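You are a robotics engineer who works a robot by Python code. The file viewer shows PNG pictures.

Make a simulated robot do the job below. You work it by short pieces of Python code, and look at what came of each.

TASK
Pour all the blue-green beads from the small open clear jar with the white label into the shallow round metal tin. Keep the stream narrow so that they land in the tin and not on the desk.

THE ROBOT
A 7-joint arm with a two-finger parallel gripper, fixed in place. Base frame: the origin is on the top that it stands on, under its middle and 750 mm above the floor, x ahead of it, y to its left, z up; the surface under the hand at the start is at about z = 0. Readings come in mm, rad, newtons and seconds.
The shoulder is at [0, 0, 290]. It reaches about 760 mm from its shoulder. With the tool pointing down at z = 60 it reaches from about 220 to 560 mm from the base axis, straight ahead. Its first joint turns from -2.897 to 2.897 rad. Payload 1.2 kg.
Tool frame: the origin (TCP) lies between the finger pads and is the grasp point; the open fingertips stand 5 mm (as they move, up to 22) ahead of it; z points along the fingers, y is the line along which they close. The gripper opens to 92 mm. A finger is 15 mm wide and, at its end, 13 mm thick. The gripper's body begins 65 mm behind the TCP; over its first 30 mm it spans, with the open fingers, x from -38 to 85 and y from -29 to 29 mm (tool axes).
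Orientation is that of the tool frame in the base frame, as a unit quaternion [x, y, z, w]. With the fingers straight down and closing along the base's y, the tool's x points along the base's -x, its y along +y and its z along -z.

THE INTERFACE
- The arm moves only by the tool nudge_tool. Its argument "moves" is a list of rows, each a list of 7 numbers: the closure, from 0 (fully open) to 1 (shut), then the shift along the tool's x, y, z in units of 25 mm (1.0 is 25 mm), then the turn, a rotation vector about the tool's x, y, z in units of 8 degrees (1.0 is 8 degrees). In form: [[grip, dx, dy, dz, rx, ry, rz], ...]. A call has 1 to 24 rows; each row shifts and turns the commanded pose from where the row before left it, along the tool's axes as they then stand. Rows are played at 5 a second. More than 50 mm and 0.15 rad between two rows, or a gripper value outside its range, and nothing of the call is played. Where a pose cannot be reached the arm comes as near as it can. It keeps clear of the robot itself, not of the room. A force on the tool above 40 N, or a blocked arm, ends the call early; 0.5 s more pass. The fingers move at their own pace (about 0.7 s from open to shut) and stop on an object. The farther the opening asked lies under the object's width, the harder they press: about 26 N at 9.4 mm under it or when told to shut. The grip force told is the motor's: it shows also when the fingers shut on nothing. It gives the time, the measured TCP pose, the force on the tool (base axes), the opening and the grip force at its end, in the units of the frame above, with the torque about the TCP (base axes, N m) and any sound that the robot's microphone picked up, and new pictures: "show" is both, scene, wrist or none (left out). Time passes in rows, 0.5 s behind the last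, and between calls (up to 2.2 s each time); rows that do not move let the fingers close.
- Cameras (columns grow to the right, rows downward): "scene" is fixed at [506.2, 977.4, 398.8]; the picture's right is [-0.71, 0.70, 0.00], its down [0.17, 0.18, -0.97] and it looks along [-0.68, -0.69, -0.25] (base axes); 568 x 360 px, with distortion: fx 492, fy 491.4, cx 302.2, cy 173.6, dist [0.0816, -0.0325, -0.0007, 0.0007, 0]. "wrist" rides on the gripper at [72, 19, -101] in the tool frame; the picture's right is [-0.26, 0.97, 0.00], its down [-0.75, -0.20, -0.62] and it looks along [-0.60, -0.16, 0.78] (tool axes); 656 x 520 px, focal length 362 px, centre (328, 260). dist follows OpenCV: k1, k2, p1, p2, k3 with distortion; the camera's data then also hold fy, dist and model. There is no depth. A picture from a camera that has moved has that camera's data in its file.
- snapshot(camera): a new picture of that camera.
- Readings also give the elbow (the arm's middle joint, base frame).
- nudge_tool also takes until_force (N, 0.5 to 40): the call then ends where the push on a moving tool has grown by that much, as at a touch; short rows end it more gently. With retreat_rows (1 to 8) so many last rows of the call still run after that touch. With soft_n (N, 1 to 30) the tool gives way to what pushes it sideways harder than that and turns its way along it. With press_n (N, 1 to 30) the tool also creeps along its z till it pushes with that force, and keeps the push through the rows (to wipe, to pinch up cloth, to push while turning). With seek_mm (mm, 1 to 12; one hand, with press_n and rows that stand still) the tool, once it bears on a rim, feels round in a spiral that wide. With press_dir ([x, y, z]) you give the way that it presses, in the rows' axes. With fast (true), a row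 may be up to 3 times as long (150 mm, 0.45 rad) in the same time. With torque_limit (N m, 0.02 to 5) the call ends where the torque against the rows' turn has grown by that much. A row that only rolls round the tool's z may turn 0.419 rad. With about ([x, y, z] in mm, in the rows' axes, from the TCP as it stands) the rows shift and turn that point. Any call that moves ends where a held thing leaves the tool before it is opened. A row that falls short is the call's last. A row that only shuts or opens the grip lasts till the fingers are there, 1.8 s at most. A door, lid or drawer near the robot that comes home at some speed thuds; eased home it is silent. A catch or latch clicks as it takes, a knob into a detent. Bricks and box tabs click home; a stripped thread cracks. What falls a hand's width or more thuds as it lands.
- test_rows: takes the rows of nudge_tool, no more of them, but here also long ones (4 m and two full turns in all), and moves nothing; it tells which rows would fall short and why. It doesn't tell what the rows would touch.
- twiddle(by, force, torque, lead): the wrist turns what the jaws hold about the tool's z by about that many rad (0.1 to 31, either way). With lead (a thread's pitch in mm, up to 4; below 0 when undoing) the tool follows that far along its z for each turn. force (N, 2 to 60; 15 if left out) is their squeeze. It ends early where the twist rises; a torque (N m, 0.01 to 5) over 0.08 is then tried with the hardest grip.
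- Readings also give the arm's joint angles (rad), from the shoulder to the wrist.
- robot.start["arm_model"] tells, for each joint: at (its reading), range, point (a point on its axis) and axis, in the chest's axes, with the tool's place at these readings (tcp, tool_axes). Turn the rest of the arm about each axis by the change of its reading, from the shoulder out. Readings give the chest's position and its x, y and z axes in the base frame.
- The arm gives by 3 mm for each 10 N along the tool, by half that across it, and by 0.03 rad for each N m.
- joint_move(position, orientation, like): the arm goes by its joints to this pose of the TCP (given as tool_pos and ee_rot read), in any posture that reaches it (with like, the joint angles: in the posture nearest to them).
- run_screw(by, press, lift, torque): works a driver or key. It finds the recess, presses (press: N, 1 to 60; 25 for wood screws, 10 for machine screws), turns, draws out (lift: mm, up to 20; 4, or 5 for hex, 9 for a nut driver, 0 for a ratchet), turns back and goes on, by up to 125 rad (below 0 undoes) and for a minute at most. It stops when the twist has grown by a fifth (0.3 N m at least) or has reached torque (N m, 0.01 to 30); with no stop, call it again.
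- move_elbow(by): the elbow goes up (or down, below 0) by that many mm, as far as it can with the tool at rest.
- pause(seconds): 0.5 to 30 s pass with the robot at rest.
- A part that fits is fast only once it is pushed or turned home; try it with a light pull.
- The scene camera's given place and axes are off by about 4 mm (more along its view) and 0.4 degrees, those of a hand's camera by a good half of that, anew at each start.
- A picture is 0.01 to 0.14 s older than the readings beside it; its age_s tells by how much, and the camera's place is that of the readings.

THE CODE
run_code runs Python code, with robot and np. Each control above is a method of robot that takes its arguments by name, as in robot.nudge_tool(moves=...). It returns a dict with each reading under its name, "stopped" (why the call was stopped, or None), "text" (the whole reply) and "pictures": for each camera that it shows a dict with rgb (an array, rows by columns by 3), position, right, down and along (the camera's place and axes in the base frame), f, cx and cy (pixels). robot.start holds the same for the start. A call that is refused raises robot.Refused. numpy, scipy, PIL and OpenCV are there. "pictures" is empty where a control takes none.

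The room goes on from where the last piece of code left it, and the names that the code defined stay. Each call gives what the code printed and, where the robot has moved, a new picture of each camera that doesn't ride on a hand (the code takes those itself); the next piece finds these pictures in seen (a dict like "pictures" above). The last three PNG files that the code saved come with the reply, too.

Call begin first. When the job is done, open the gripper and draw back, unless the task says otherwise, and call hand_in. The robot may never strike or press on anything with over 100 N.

Request:
begin()

```text
The code runs in /workdir/runs/start0.
t: 0.0
tool_pos: [-45.8, 357.1, 301.3]
ee_rot: [0.0, 1.0, 0.0, 0.0]
wrist_force: [0.5, -0.6, -0.1]
moment: [-0.02, 0.01, -0.01]
width: 91.7
gripper_force: 0.1
joint angles: [-1.134, 0.335, 0.836, 1.665, 0.668, 1.166, 1.314]
elbow: [28.1, 114.0, 560.2]
chest position: [0.3, -0.2, 290.5]
chest axes: [[1.0, 0.0, 0.0], [0.0, 1.0, 0.0], [0.0, 0.0, 1.0]]
at 0 s; pictures: scene
```

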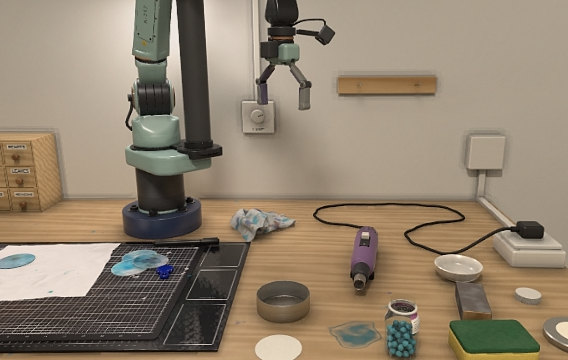

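```python
import cv2, json
from PIL import Image
print({k:(v if k!='pictures' else list(v.keys())) for k,v in robot.start.items()})
s=robot.snapshot(camera='scene')
w=robot.snapshot(camera='wrist')
print(s.keys())
for r in (s,w):
    for k,p in r['pictures'].items():
        print(k,{a:(b if a!='rgb' else b.shape) for a,b in p.items()})
S=s['pictures']['scene']; W=w['pictures']['wrist']
Image.fromarray(S['rgb']).resize((568*3,360*3),Image.LANCZOS).save('s.png')
Image.fromarray(W['rgb']).resize((656*2,520*2),Image.LANCZOS).save('w.png')
```

```text
{'stopped': None, 'text': 't: 0.0\ntool_pos: [-45.8, 357.1, 301.3]\nee_rot: [0.0, 1.0, 0.0, 0.0]\nwrist_force: [0.5, -0.6, -0.1]\nmoment: [-0.02, 0.01, -0.01]\nwidth: 91.7\ngripper_force: 0.1\njoint angles: [-1.134, 0.335, 0.836, 1.665, 0.668, 1.166, 1.314]\nelbow: [28.1, 114.0, 560.2]\nchest position: [0.3, -0.2, 290.5]\nchest axes: [[1.0, 0.0, 0.0], [0.0, 1.0, 0.0], [0.0, 0.0, 1.0]]', 't': 0.0, 'tool_pos': [-45.8, 357.1, 301.3], 'ee_rot': [0.0, 1.0, 0.0, 0.0], 'wrist_force': [0.5, -0.6, -0.1], 'moment': [-0.02, 0.01, -0.01], 'width': 91.7, 'gripper_force': 0.1, 'joint angles': [-1.134, 0.335, 0.836, 1.665, 0.668, 1.166, 1.314], 'elbow': [28.1, 114.0, 560.2], 'chest position': [0.3, -0.2, 290.5], 'chest axes': [[1.0, 0.0, 0.0], [0.0, 1.0, 0.0], [0.0, 0.0, 1.0]], 'pictures': ['scene', 'wrist'], 'arm_model': {'at': [-1.13481, 0.33493, 0.83584, 1.66539, 0.66846, 1.16658, 1.31406], 'range': [[-2.86234, 2.86234], [-1.46608, 2.05949], [-2.56563, 2.56563], [0.03491, 2.56563], [-1.46608, 1.46608], [-2.00713, 2.00713], [-3.00197, 3.00197]], 'point': [[0.0, 0.0, -100.0], [0.0, 0.0, 0.0], [12.1, 25.9, 82.2], [28.1, 113.0, 267.3], [-58.8, 309.2, 228.2], [-46.2, 357.2, 207.0], [-46.2, 357.2, 137.0]], 'axis': [[0.0, 0.0, -1.0], [-0.9064, 0.4223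, 0.0], [0.1388, 0.2979, 0.9444], [-0.9037, -0.352, 0.2438], [-0.0999, -0.3805, -0.9194], [-0.9673, 0.2538, 0.0001], [-0.0001, 0.0, -1.0]], 'slides': [False, False, False, False, False, False, False], 'tcp': [-46.3, 357.2, 11.0], 'tool_axes': [[-1.0, -0.0001, 0.0001], [-0.0001, 1.0, 0.0], [-0.0001, 0.0, -1.0]]}}
dict_keys(['stopped', 'text', 'taken', 'pictures'])
scene {'position': array([506.2, 977.4, 398.8]), 'right': array([-0.7144,  0.6998,  0.    ]), 'down': array([ 0.1742,  0.1778, -0.9685]), 'along': array([-0.6778, -0.6919, -0.2489]), 'f': 492.0, 'cx': 302.2, 'cy': 173.6, 'fy': 491.4, 'dist': array([ 0.0816, -0.0325, -0.0007,  0.0007,  0.    ]), 'model': 'radial', 'age_s': 0.017, 'rgb': (360, 568, 3)}
wrist {'position': array([-115.5,  375.7,  402.4]), 'right': array([2.626e-01, 9.649e-01, 4.000e-04]), 'down': array([ 0.7537, -0.2054,  0.6243]), 'along': array([ 0.6024, -0.1636, -0.7812]), 'f': 362.2, 'cx': 328.0, 'cy': 260.0, 'age_s': 0.023, 'rgb': (520, 656, 3)}
at 0 s; pictures: s.png, w.png
```

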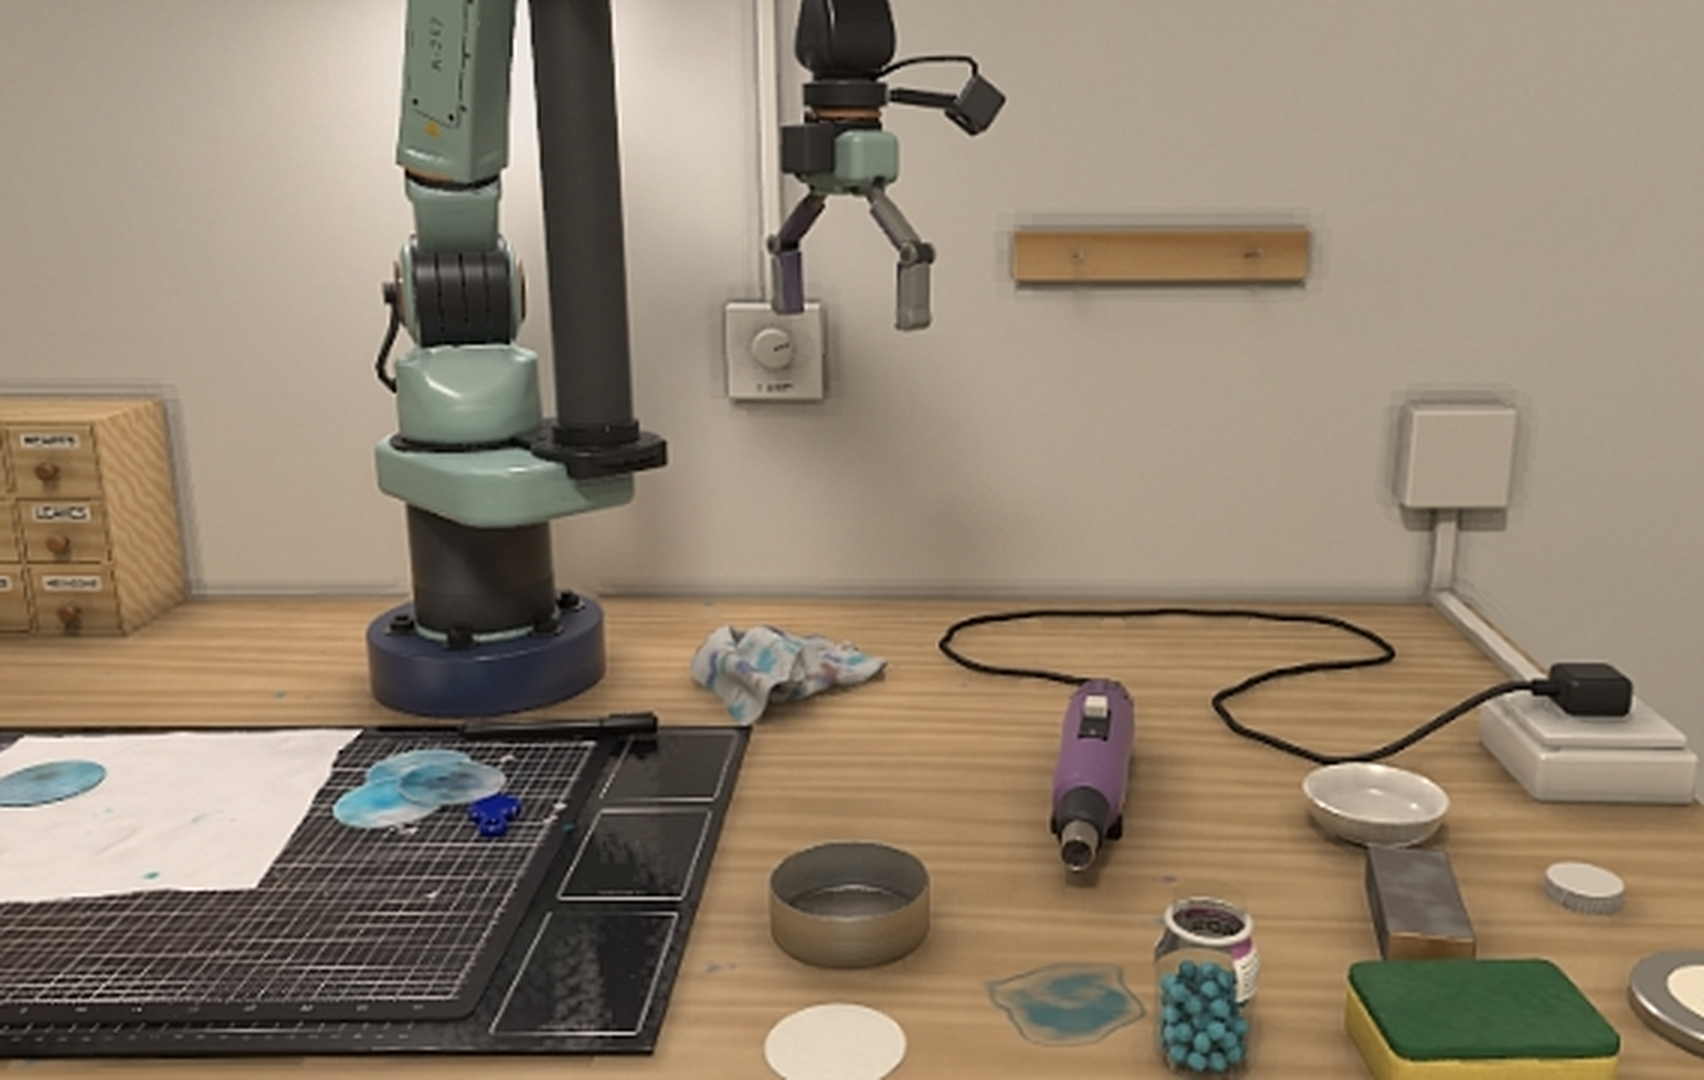

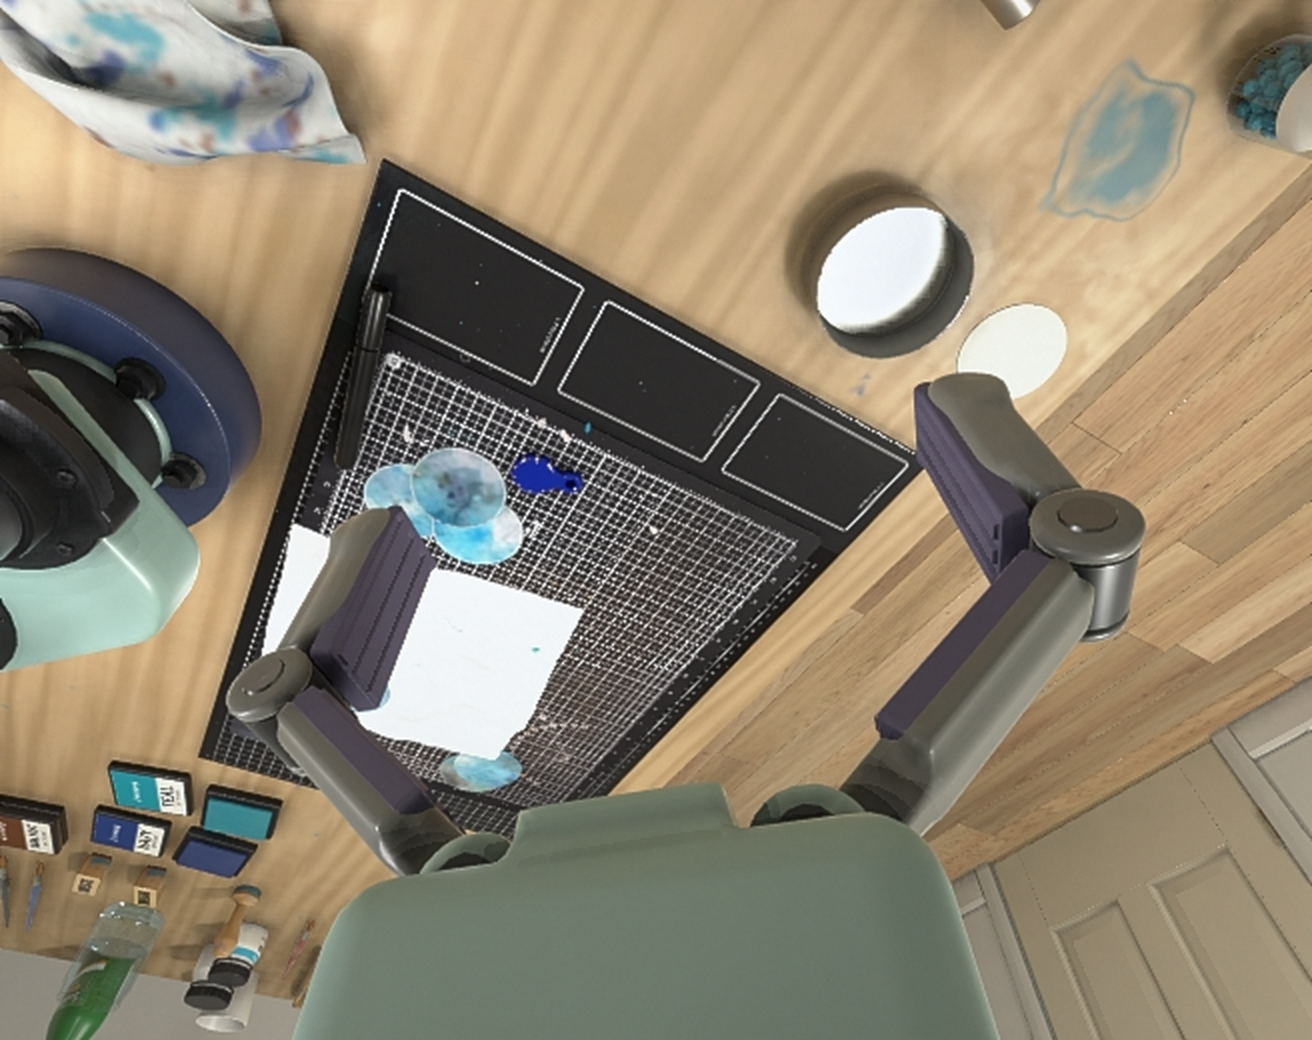

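```python
from scipy.spatial.transform import Rotation as Rot
def ray(P,u,v):
    if 'dist' in P and P['dist'] is not None:
        K=np.array([[P['f'],0,P['cx']],[0,P.get('fy',P['f']),P['cy']],[0,0,1]])
        x,y=cv2.undistortPoints(np.array([[[u,v]]],float),K,np.array(P['dist'],float))[0,0]
    else:
        x=(u-P['cx'])/P['f']; y=(v-P['cy'])/P['f']
    d=np.array(P['along'])+x*np.array(P['right'])+y*np.array(P['down'])
    return np.array(P['position']),d/np.linalg.norm(d)
def onz(P,u,v,z=0):
    o,d=ray(P,u,v); return o+d*(z-o[2])/d[2]
def proj(P,X):
    X=np.atleast_2d(X)-np.array(P['position'])
    c=np.stack([X@P['right'],X@P['down'],X@P['along']],1)
    if 'dist' in P and P['dist'] is not None:
        K=np.array([[P['f'],0,P['cx']],[0,P.get('fy',P['f']),P['cy']],[0,0,1]])
        return cv2.projectPoints(c,np.zeros(3),np.zeros(3),K,np.array(P['dist'],float))[0][:,0]
    return np.stack([P['cx']+P['f']*c[:,0]/c[:,2],P['cy']+P['f']*c[:,1]/c[:,2]],1)
def tri(*obs):
    A=np.zeros((3,3));b=np.zeros(3)
    for P,u,v in obs:
        o,d=ray(P,u,v); M=np.eye(3)-np.outer(d,d); A+=M;b+=M@o
    X=np.linalg.solve(A,b)
    return X,[float(np.linalg.norm(np.cross(X-ray(P,u,v)[0],ray(P,u,v)[1]))) for P,u,v in obs]
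def crop(P,x0,y0,x1,y1,k,name):
    Image.fromarray(P['rgb'][y0:y1,x0:x1]).resize(((x1-x0)*k,(y1-y0)*k),Image.BICUBIC).save(name)
np.set_printoptions(precision=1,suppress=True)
print('tin rim',tri((S,850/3,880/3),(W,895/2,282/2)))
print('disc',tri((S,836/3,1045/3),(W,1013/2,350/2)))
print('jar base',onz(S,1205/3,1055/3), 'tin base', onz(S,850/3,930/3))
print('mat corner',tri((S,748/3,728/3),(W,384/2,160/2)))
crop(S,340,270,460,360,10,'s.png')
```

```text
tin rim (array([ 47.3, 461.9,  32.1]), [3.969797691409904, 3.969797691409914])
disc (array([119.5, 532.4,   5. ]), [3.5468249262798266, 3.5468249262797618])
jar base [ -1.3 650.2   0. ] tin base [ 40.8 460.2   0. ]
mat corner (array([-72. , 227.6,  12.7]), [3.898277959677897, 3.8982779596778605])
at 0 s; pictures: s.png
```

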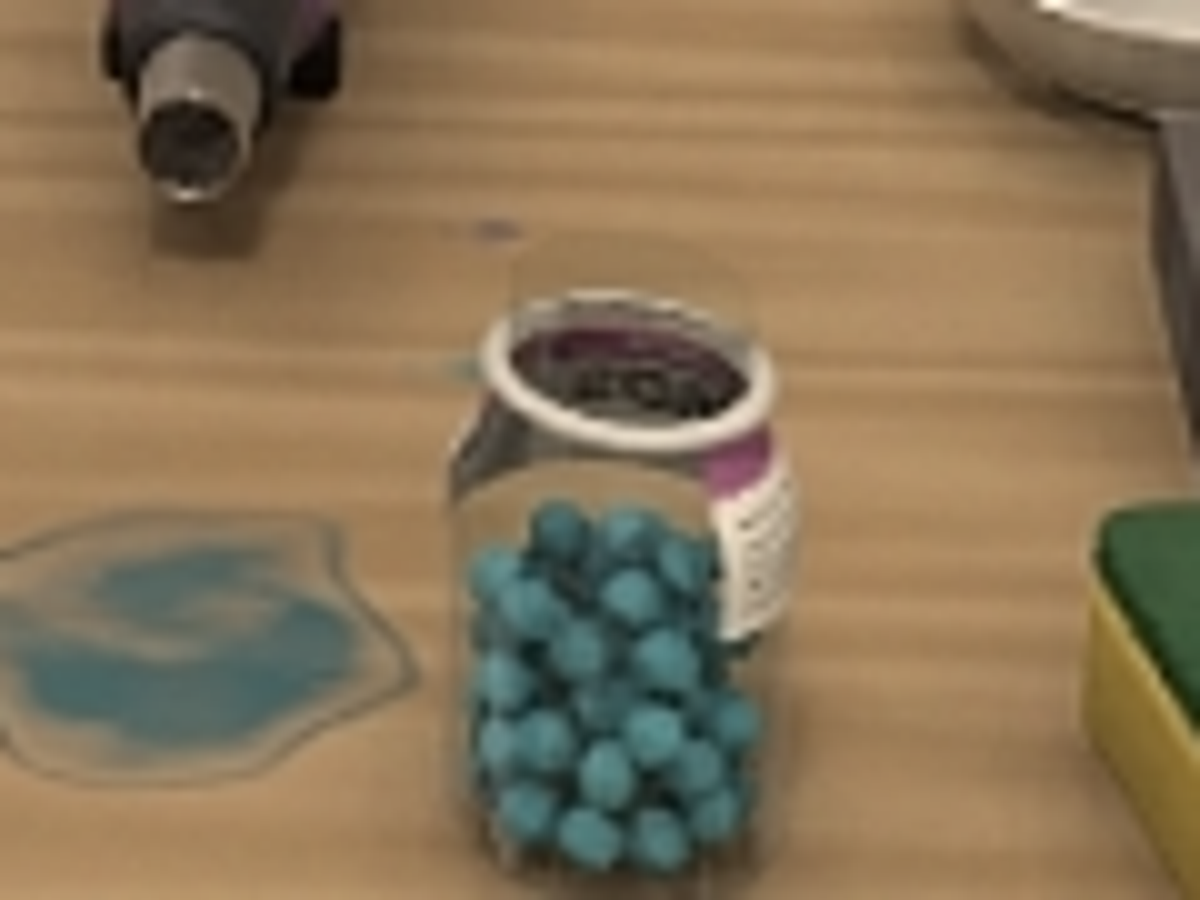

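```python
from scipy.optimize import least_squares
AM=robot.start['arm_model']; CH=np.array(robot.start['chest position'])
q0=np.array(AM['at']); RNG=np.array(AM['range']); PT=np.array(AM['point'])+CH; AX=np.array(AM['axis']); AX/=np.linalg.norm(AX,axis=1)[:,None]
T0p=np.array(AM['tcp'])+CH; T0R=Rot.from_matrix(np.array(AM['tool_axes']).T).as_matrix()
def fk(q,full=False):
    R=np.eye(3);t=np.zeros(3);pts=[]
    for i in range(7):
        pts.append(R@PT[i]+t)
        Ri=Rot.from_rotvec(AX[i]*(q[i]-q0[i])).as_matrix()
        t=R@(PT[i]-Ri@PT[i])+t; R=R@Ri
    return (R@T0p+t,R@T0R,np.array(pts)) if full else (R@T0p+t,R@T0R)
def ik(p,R,qi,w=0.5,marg=0.03):
    def f(q):
        a,B=fk(q); return np.r_[a-p,300*Rot.from_matrix(B@R.T).as_rotvec(),w*(q-qi)]
    lo,hi=RNG[:,0]+marg,RNG[:,1]-marg
    r=least_squares(f,np.clip(qi,lo+1e-6,hi-1e-6),bounds=(lo,hi))
    return r.x,np.linalg.norm(r.fun[:6])
def ori(az,pitch,roll=0):
    az,pitch=np.radians([az,pitch])
    z=np.array([np.cos(az)*np.cos(pitch),np.sin(az)*np.cos(pitch),-np.sin(pitch)])
    x=np.array([np.cos(az)*np.sin(pitch),np.sin(az)*np.sin(pitch),np.cos(pitch)])
    return np.stack([x,np.cross(z,x),z],1)@Rot.from_rotvec([0,0,np.radians(roll)]).as_matrix()
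cur=robot.start
def pose(r=None):
    r=r or cur
    return np.array(r['tool_pos'],float),Rot.from_quat(r['ee_rot']).as_matrix()
def rows_to(p0,R0,p1,R1,g,mm=25,deg=6,n=None):
    rv=Rot.from_matrix(R0.T@R1).as_rotvec()
    n=n or max(1,int(np.ceil(max(np.linalg.norm(p1-p0)/mm,np.degrees(np.linalg.norm(rv))/deg))))
    rows=[];R=R0.copy()
    for i in range(n):
        d=R.T@(p1-p0)/n
        rows.append([g,*(d/25),*(np.degrees(rv)/n/8)])
        R=R@Rot.from_rotvec(rv/n).as_matrix()
    return [[float(x) for x in r] for r in rows]
def rep(r):
    print('t',r['t'],'pos',r['tool_pos'],'q',r['joint angles'],'F',r['wrist_force'],'w',r['width'],r['gripper_force'],'stop',r['stopped'])
    for l in r['text'].split('\n'):
        if l.split(':')[0] not in ('t','tool_pos','ee_rot','wrist_force','moment','width','gripper_force','joint angles','elbow','chest position','chest axes'): print('  >',l)
np.set_printoptions(precision=2,suppress=True)
for az in (70,80,90,100,110):
  for p,pi in (([0,540,220],50),([0,650,45],20)):
    q,e=ik(np.array(p),ori(az,pi),q0); print(az,pi,q,round(e,1),fk(q,True)[2][3])
p,R=pose()
print(robot.test_rows(moves=rows_to(p,R,np.array([0,540,220.]),ori(100,50),0))['text'])
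```

```text
70 50 [-1.09  0.96  1.22  1.5   1.13 -0.06  2.97] 0.0 [ 88.31 229.06 447.66]
70 20 [-1.27  1.66  1.06  1.03  0.41 -0.9   2.44] 0.0 [ 59.8  282.27 249.5 ]
80 50 [-1.1   0.78  0.94  1.61  0.75  0.08  2.95] 0.0 [ 78.23 204.24 483.21]
80 20 [-1.16  1.64  0.99  1.15  0.17 -0.79  2.24] 0.0 [ 91.49 274.49 255.32]
90 50 [-0.99  0.8   0.99  1.63  0.62  0.1   2.77] 0.0 [ 98.71 196.67 481.72]
90 20 [-1.07  1.65  0.99  1.18 -0.02 -0.62  2.03] 0.0 [116.81 264.24 251.71]
100 50 [-0.91  0.82  1.03  1.63  0.52  0.15  2.58] 0.0 [117.44 191.54 476.3 ]
100 20 [-0.99  1.69  1.03  1.15 -0.11 -0.39  1.84] 0.0 [135.06 253.72 241.81]
110 50 [-0.84  0.87  1.07  1.6   0.44  0.24  2.38] 0.0 [133.54 189.35 467.48]
110 20 [-0.95  1.73  1.1   1.06 -0.13 -0.11  1.7 ] 0.0 [143.58 246.53 230.48]
every row is in reach
at 0 s; pictures: scene
```

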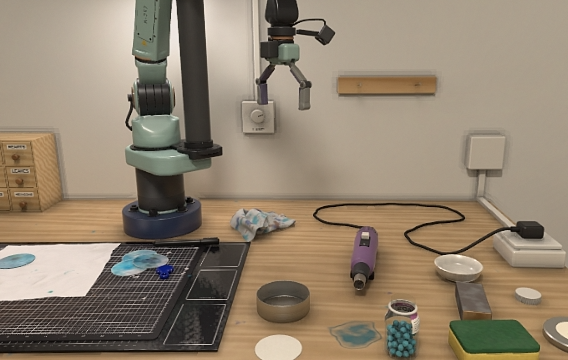

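```python
for n,(u,v) in dict(corner=(1435,603),rightwall=(1700,800),backwall=(700,597),sponge=(1345,1020),block=(1385,965),gun=(1080,885),dish=(1375,830)).items(): print(n,onz(S,u/3,v/3,0))
G=0.0
def go(p1,R1,mm=25,deg=6,show='wrist',g=None,**kw):
    global cur
    p0,R0=pose(); rows=rows_to(p0,R0,np.array(p1,float),R1,G if g is None else g,mm,deg)
    for i in range(0,len(rows),24):
        last=i+24>=len(rows)
        cur=robot.nudge_tool(moves=rows[i:i+24],show=show if last else 'none',**kw)
        if cur['stopped']: break
    rep(cur); p,R=pose(); print('err',p-p1,np.degrees(Rot.from_matrix(R@R1.T).as_rotvec()))
    return cur
def savew(P,name='w.png',k=2):
    h,w=P['rgb'].shape[:2]; Image.fromarray(P['rgb']).resize((w*k,h*k),Image.LANCZOS).save(name)
r=go([0,540,230],ori(100,50))
W1=robot.snapshot(camera='wrist')['pictures']['wrist']; savew(W1)
```

```text
corner [-708.57  404.88    0.  ]
rightwall [-443.97  706.31    0.  ]
backwall [-252.91  -64.01    0.  ]
sponge [-71.32 679.25   0.  ]
block [-128.51  668.63    0.  ]
gun [-82.27 513.37   0.  ]
dish [-261.25  591.45    0.  ]
t 3.5 pos [-0.9, 539.5, 228.9] q [-0.883, 0.834, 1.103, 1.616, 0.572, 0.169, 2.553] F [-0.6, -0.1, 0.1] w 91.7 0.2 stop None
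  > joints allow a turn about the tool's z of: [0.873, -4.189]
err [-0.9 -0.5 -1.1] [ 0.01 -0.02  0.01]
at 4 s; pictures: scene, w.png
```

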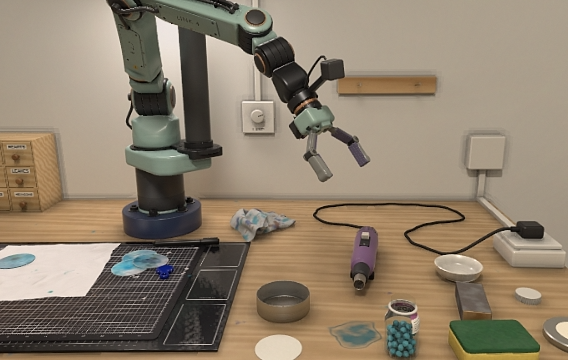

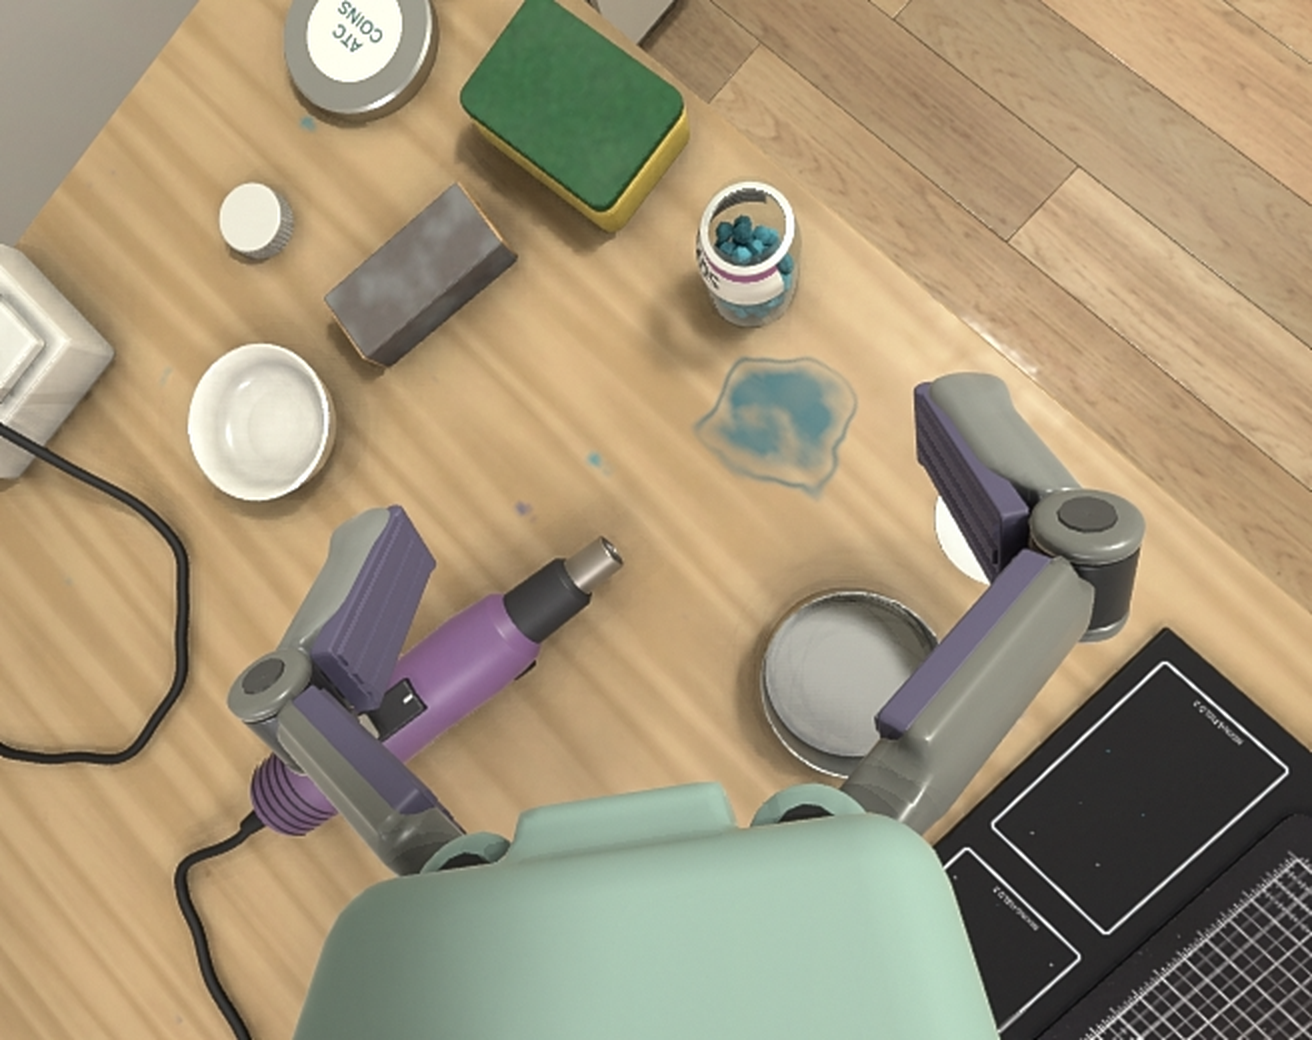

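```python
def snapw(): return robot.snapshot(camera='wrist')['pictures']['wrist']
def snaps(): return robot.snapshot(camera='scene')['pictures']['scene']
r=go([0,630,170],ori(100,50),show='none'); W2=snapw(); savew(W2,'w2.png')
r=go([40,490,120],ori(100,50),show='none'); W3=snapw(); savew(W3,'w3.png')
r=go([12,560,110],ori(100,20),show='none'); W4=snapw(); savew(W4,'w4.png')
```

```text
t 5.0 pos [0.1, 628.9, 170.7] q [-1.175, 1.136, 0.911, 1.056, 0.56, 0.274, 2.347] F [-0.2, -0.9, 0.6] w 91.7 0.0 stop None
  > joints allow a turn about the tool's z of: [1.571, -1.571]
err [ 0.1 -1.1  0.7] [-0.08  0.09  0.4 ]
t 6.8 pos [38.7, 491.5, 120.3] q [-0.737, 0.988, 0.993, 1.902, 0.414, -0.169, 2.484] F [0.1, 0.5, 0.1] w 91.7 0.0 stop None
  > joints allow a turn about the tool's z of: [0.873, -5.76]
err [-1.3  1.5  0.3] [ 0.07  0.12 -0.12]
t 8.2 pos [14.2, 559.8, 108.9] q [-0.789, 1.316, 0.873, 1.789, -0.168, -0.672, 2.03] F [0.9, 0.0, 0.0] w 91.7 0.0 stop None
  > joints allow a turn about the tool's z of: [1.745, -2.618]
err [ 2.2 -0.2 -1.1] [-0.15 -0.12 -0.37]
at 8 s; pictures: scene, w2.png, w3.png, w4.png
```

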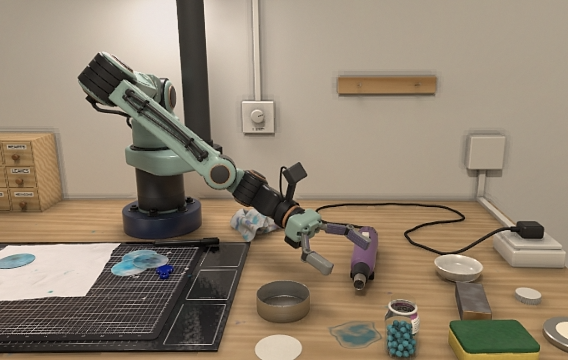

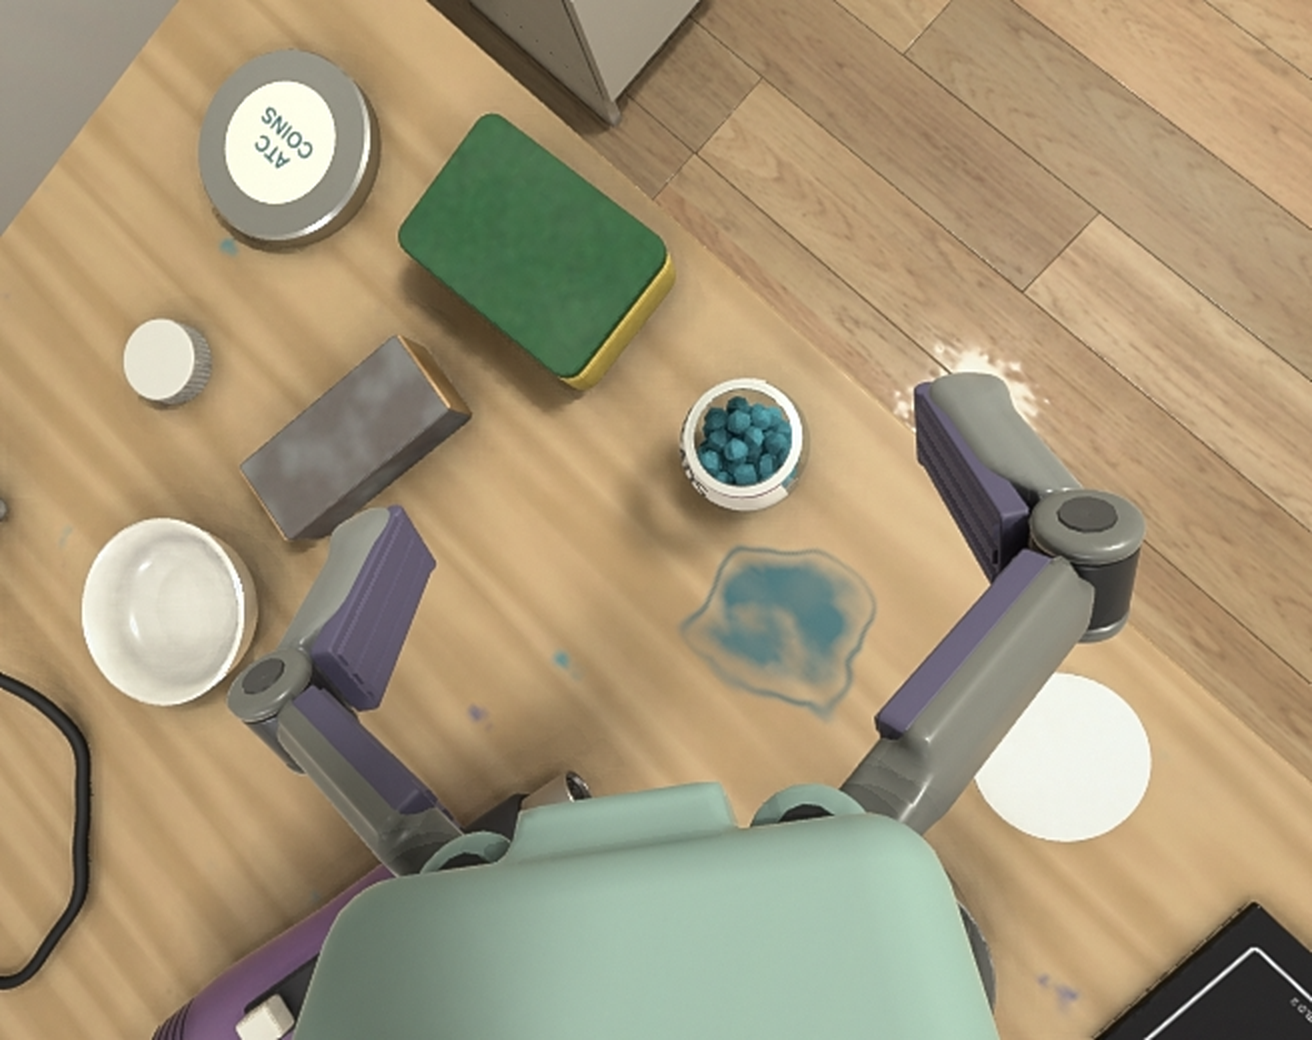

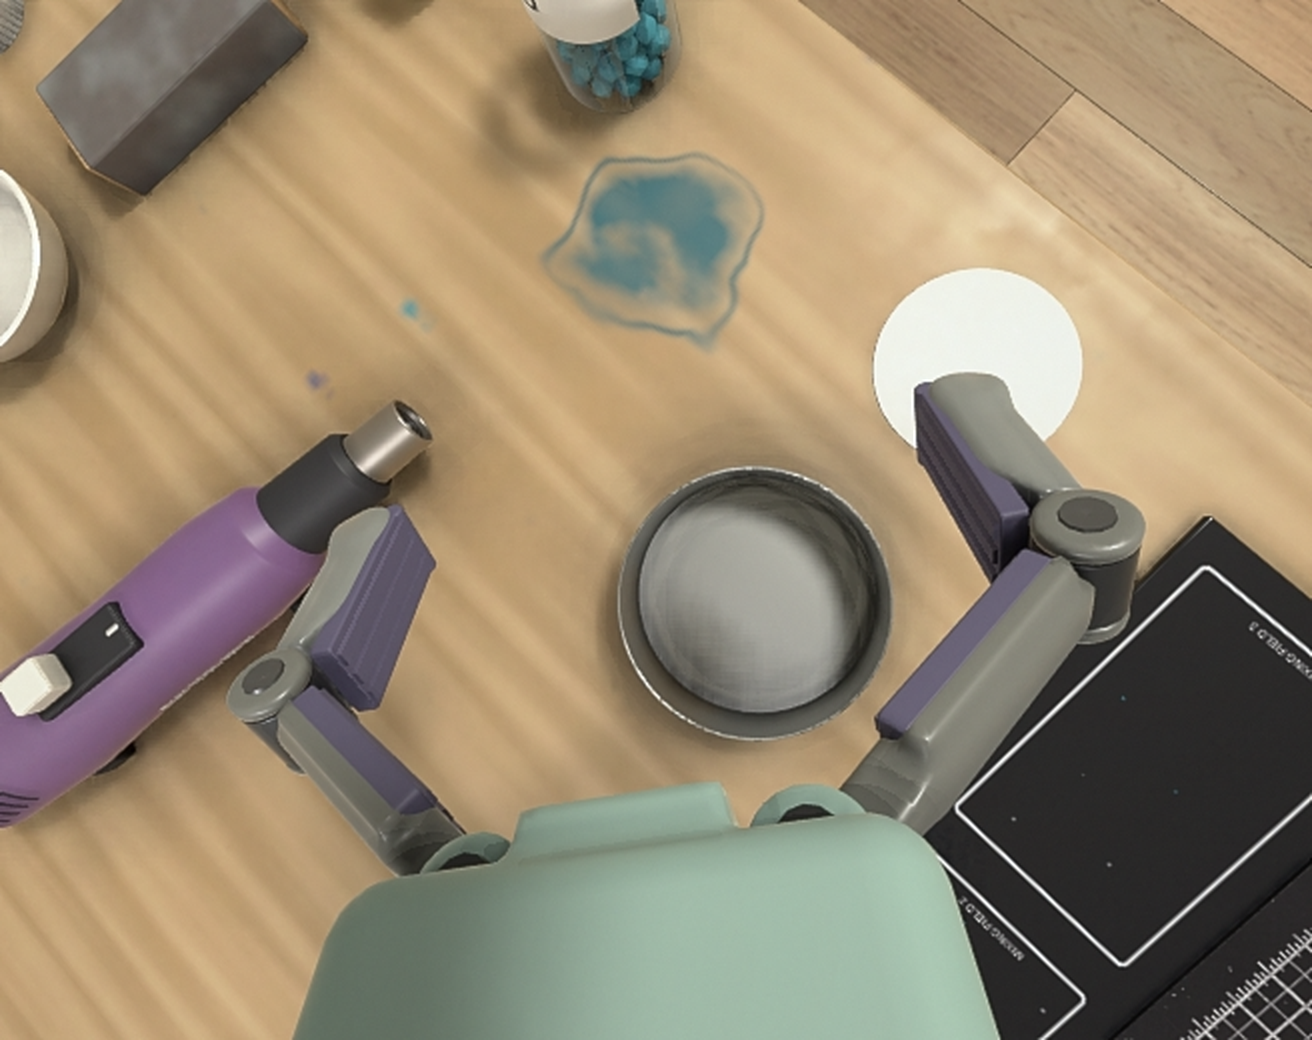

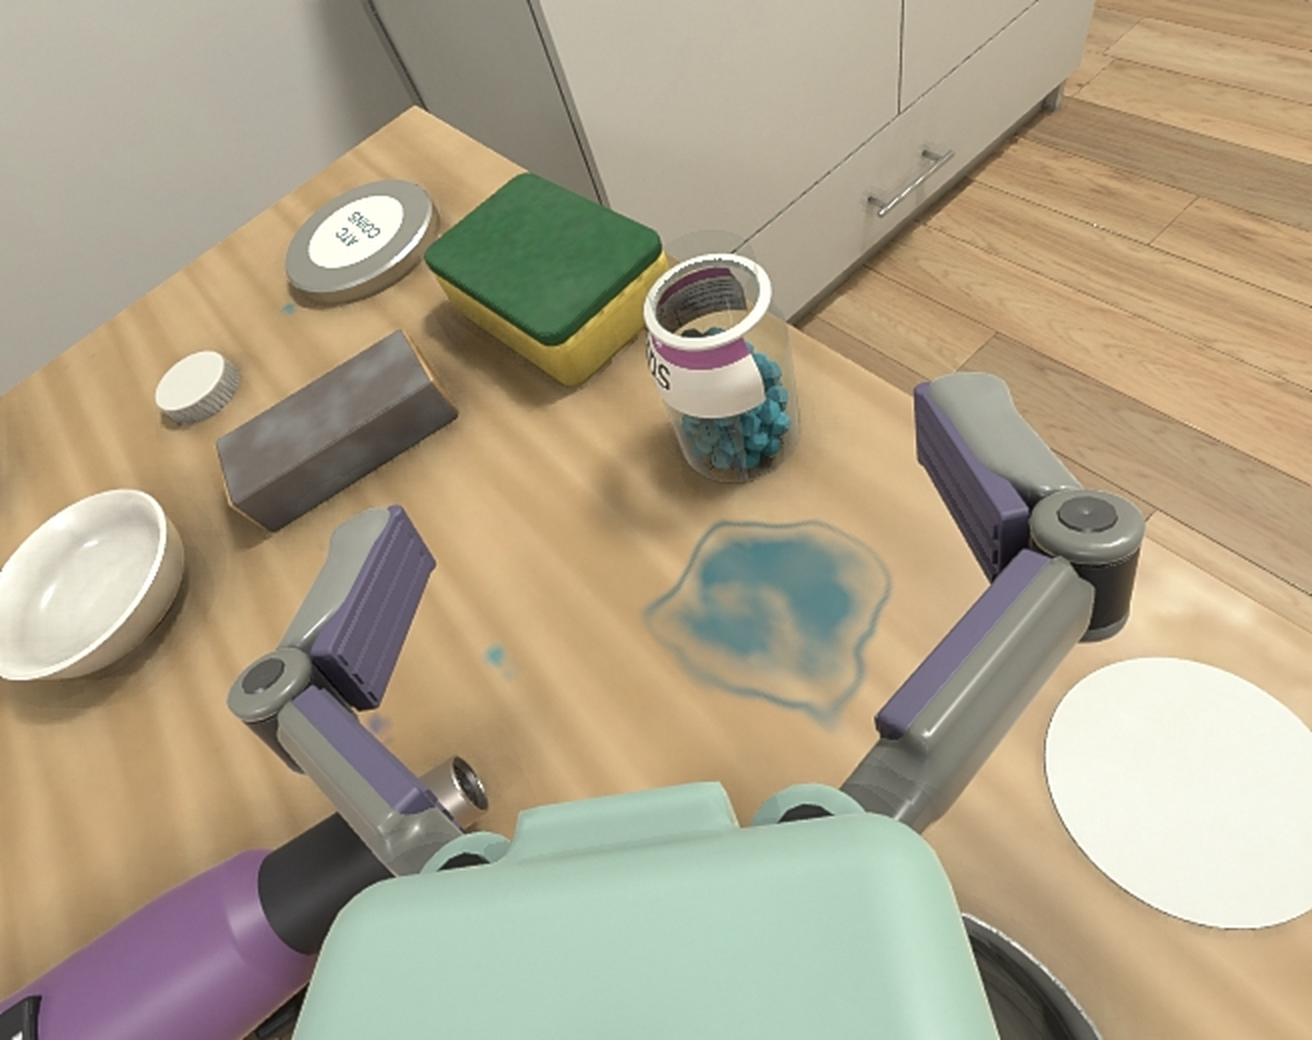

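```python
def T2(*o): return tri(*[(P,u/2-.25,v/2-.25) for P,u,v in o])
print('teal',T2((W1,595,460),(W2,562,659),(W3,410,309),(W4,495,655)))
print('purple',T2((W1,522,509),(W2,477,713),(W3,316,380)))
print('stain',T2((W1,696,429),(W2,682,630),(W3,543,261),(W4,646,614)))
print('matc',T2((W1,1166,628),(W2,1255,903),(W3,1210,516)))
print('disc',T2((W,1013,350),(W2,1062,757),(W3,978,366)))
print('ring',T2((W1,748,229),(W2,745,438),(W4,708,299)))
print('tin',T2((W,895,282),(W3,754,603)))
crop(W4,300,100,420,250,7,'a.png'); crop(W2,325,170,420,270,9,'b.png'); crop(W1,330,75,420,175,9,'c.png')
```

```text
teal (array([-71.19, 568.37,  -3.13]), [1.4568309771387233, 0.7228804551755164, 1.442223421560091, 2.2244537265620354])
purple (array([-112.04,  544.05,   -7.06]), [0.6383904850261565, 0.44812831243975704, 0.3982396484767214])
stain (array([-19.12, 580.99,  -1.68]), [1.1039468563021715, 0.6085450274477477, 1.8422259475735938, 2.470124546695361])
matc (array([189.18, 481.16,  -4.86]), [0.3255496429681474, 0.5440041360755612, 0.6649083155172909])
disc (array([124.83, 532.49,  -2.74]), [1.4218054527604613, 1.009193337327236, 0.9355340904076276])
ring (array([ 11.67, 650.1 ,  66.61]), [1.7115676586453785, 0.9240207009030521, 1.0716062408937106])
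tin (array([ 51.75, 460.14,  27.62]), [0.27051044291273485, 0.2705104429127712])
at 8 s; pictures: a.png, b.png, c.png
```

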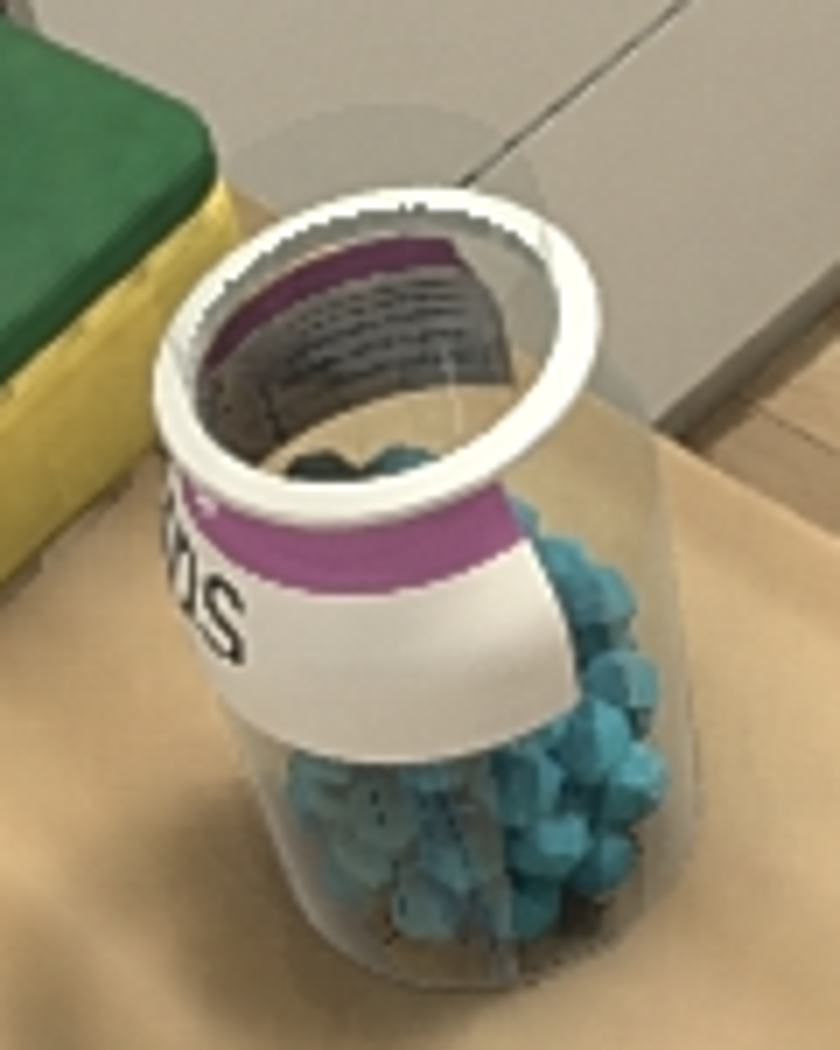

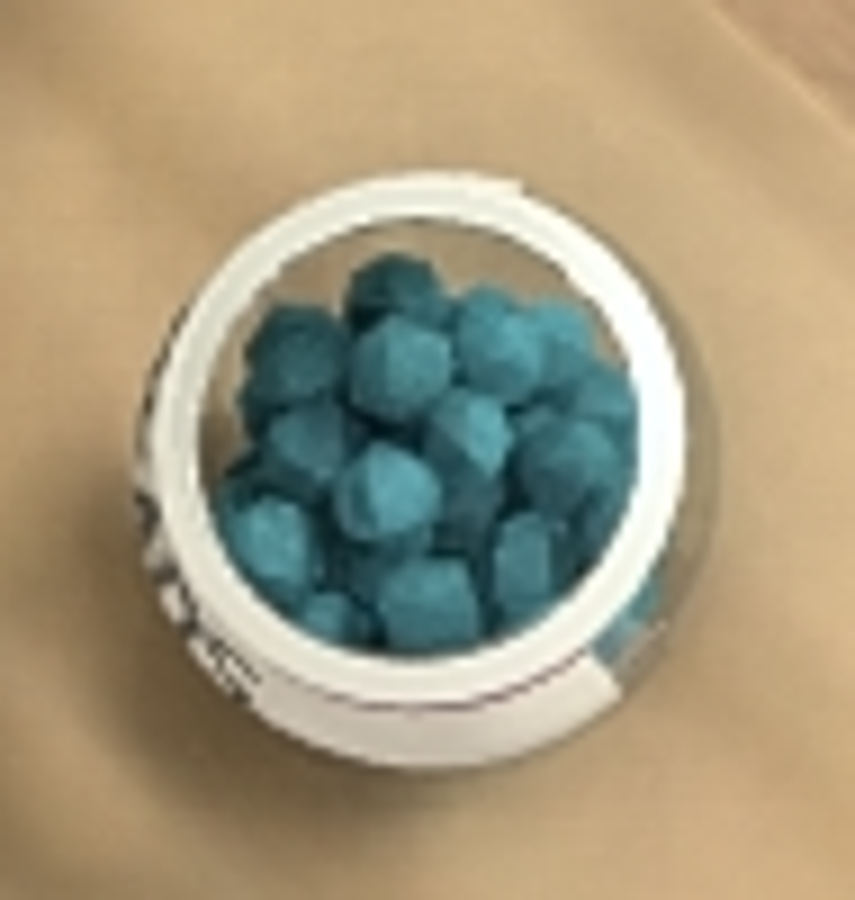

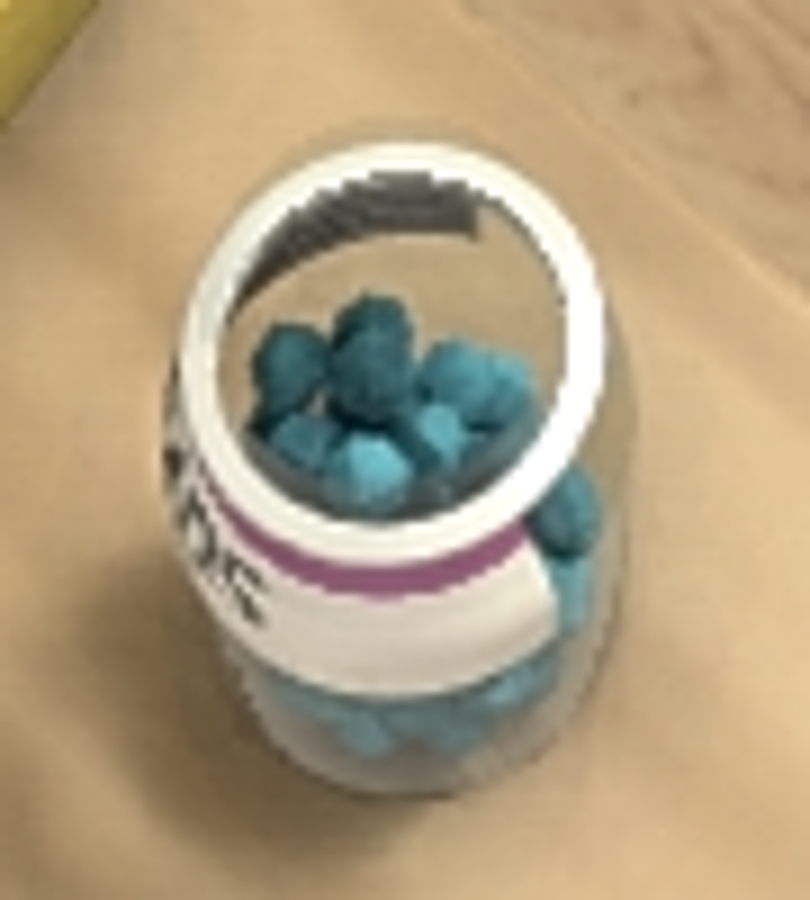

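```python
def adj(P,d):
    Q=dict(P); R=np.stack([P['right'],P['down'],P['along']],1)
    Q['position']=np.array(P['position'])+R@d[:3]; R2=R@Rot.from_rotvec(np.radians(d[3:6])).as_matrix()
    Q['right'],Q['down'],Q['along']=R2.T; return Q
PW=[W,W1,W2,W3,W4]
h=lambda u,v:(u/2-.25,v/2-.25); h3=lambda u,v:(u/3-1/3,v/3-1/3)
pts={'teal':(0,{1:h(595,460),2:h(562,659),3:h(410,309),4:h(495,655)}),
'purple':(0,{1:h(522,509),2:h(477,713),3:h(316,380),4:h(378,723),5:h3(1168,879)}),
'stain':(0,{0:h(1134,60),1:h(696,429),2:h(682,630),3:h(543,261),4:h(646,614),5:h3(1145,1013)}),
'stain2':(0,{0:h(1043,208),1:h(818,494),2:h(829,717),3:h(709,347),4:h(832,724)}),
'matc':(2,{1:h(1166,628),2:h(1255,903),3:h(1210,516),5:h3(652,1050)}),
'matc2':(2,{0:h(384,160),5:h3(748,728)}),
'disc':(1,{0:h(1013,350),2:h(1062,757),3:h(978,366),5:h3(836,1045)})}
c7=lambda u,v:(300+(u+.5)/7-.5,100+(v+.5)/7-.5); cb=lambda u,v:(325+(u+.5)/9-.5,170+(v+.5)/9-.5); cc=lambda u,v:(330+(u+.5)/9-.5,75+(v+.5)/9-.5); cs=lambda u,v:(340+(u+.5)/10-.5,270+(v+.5)/10-.5)
ring={4:[c7(*a) for a in [(175,400),(400,200),(580,310),(330,505),(510,435),(250,255)]],2:[cb(*a) for a in [(175,440),(420,195),(660,440),(415,682)]],1:[cc(*a) for a in [(200,365),(400,158),(585,345),(385,542)]],5:[cs(*a) for a in [(492,355),(610,298),(765,382),(650,437)]]}
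tin={3:[h(*a) for a in [(618,603),(754,467),(891,603),(756,740),(660,702)]],1:[h(*a) for a in [(760,680),(855,591),(800,760)]],0:[h(*a) for a in [(817,287),(905,207),(973,270),(885,357)]],5:[h3(*a) for a in [(770,881),(850,842),(929,879),(850,922)]]}
names=list(pts)
def cams(x): return [adj(adj(P,x[:6]),x[12+6*i:18+6*i]) for i,P in enumerate(PW)]+[adj(S,x[6:12])]
def cres(C,obs,c):
    out=[];th=np.linspace(0,2*np.pi,720)
    X=np.stack([c[0]+c[3]*np.cos(th),c[1]+c[3]*np.sin(th),c[2]+0*th],1)
    for i,l in obs.items():
        for u,v in l:
            p=onz(C[i],u,v,c[2]); d=np.linalg.norm(p[:2]-c[:2])-c[3]
            out.append(d*C[i]['f']/np.linalg.norm(p-C[i]['position']))
    return out
def f(x):
    C=cams(x); o=list(x[:6]/[2.5,2.5,2.5,.25,.25,.25])+list(x[6:12]/[4,4,6,.4,.4,.4])+list(x[12:42]/np.tile([.7,.7,.7,.15,.15,.15],5))
    for j,n in enumerate(names):
        z,ob=pts[n]; X=np.r_[x[42+2*j:44+2*j],z]
        for i,uv in ob.items(): o+=list((proj(C[i],X)[0]-uv)/0.8)
    o+=list(np.array(cres(C,ring,x[-8:-4]))/.5)+list(np.array(cres(C,tin,x[-4:]))/.6)
    return np.array(o)
x0=np.r_[np.zeros(42),np.concatenate([onz(([*PW,S])[list(pts[n][1])[0]],*list(pts[n][1].values())[0])[:2] for n in names]),11,650,67,16,51,460,28,38]
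sol=least_squares(f,x0,loss='soft_l1'); x=sol.x
print(x[:6],x[6:12],x[12:42].reshape(5,6),'ring',x[-8:-4],'tin',x[-4:],np.abs(sol.fun).max(),sol.fun.std())
DW,DS=x[:6],x[6:12]; C=cams(x); JC=x[-8:-6].copy(); TIN=x[-4:].copy()
def circ(c,r,z): 
    th=np.linspace(0,2*np.pi,90); return np.stack([c[0]+r*np.cos(th),c[1]+r*np.sin(th),z+0*th],1)
def over(P,curves,box,k,name):
    x0,y0,x1,y1=box; im=np.array(Image.fromarray(P['rgb'][y0:y1,x0:x1]).resize(((x1-x0)*k,(y1-y0)*k),Image.BICUBIC))
    for X in curves:
        uv=(proj(P,X)-[x0,y0]+.5)*k-.5
        for a in uv: cv2.circle(im,(int(round(a[0])),int(round(a[1]))),1,(255,0,0),-1)
    Image.fromarray(im).save(name)
cv=[circ(JC,21,2),circ(JC,21.5,46),circ(JC,15.5,x[-6]+11)]
over(C[4],cv,(300,100,420,250),7,'a.png'); over(C[5],cv,(340,270,460,360),10,'b.png')
```

```text
[ 1.42 -0.56 -3.24  0.08 -0.04 -0.04] [-2.23  0.49 -3.26 -0.37 -0.37 -0.15] [[-0.05 -0.2  -0.06  0.02  0.   -0.09]
 [ 0.16 -0.17 -0.09  0.09  0.03  0.04]
 [ 0.17  0.35 -0.36 -0.1   0.04  0.01]
 [ 0.18 -0.51  0.02  0.15 -0.04  0.03]
 [-0.39  0.53  0.33 -0.13 -0.05 -0.01]] ring [ 12.59 651.68  67.38  17.05] tin [ 52.15 461.7   26.5   40.84] 18.73802005411349 1.950154313386457
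at 8 s; pictures: a.png, b.png
```

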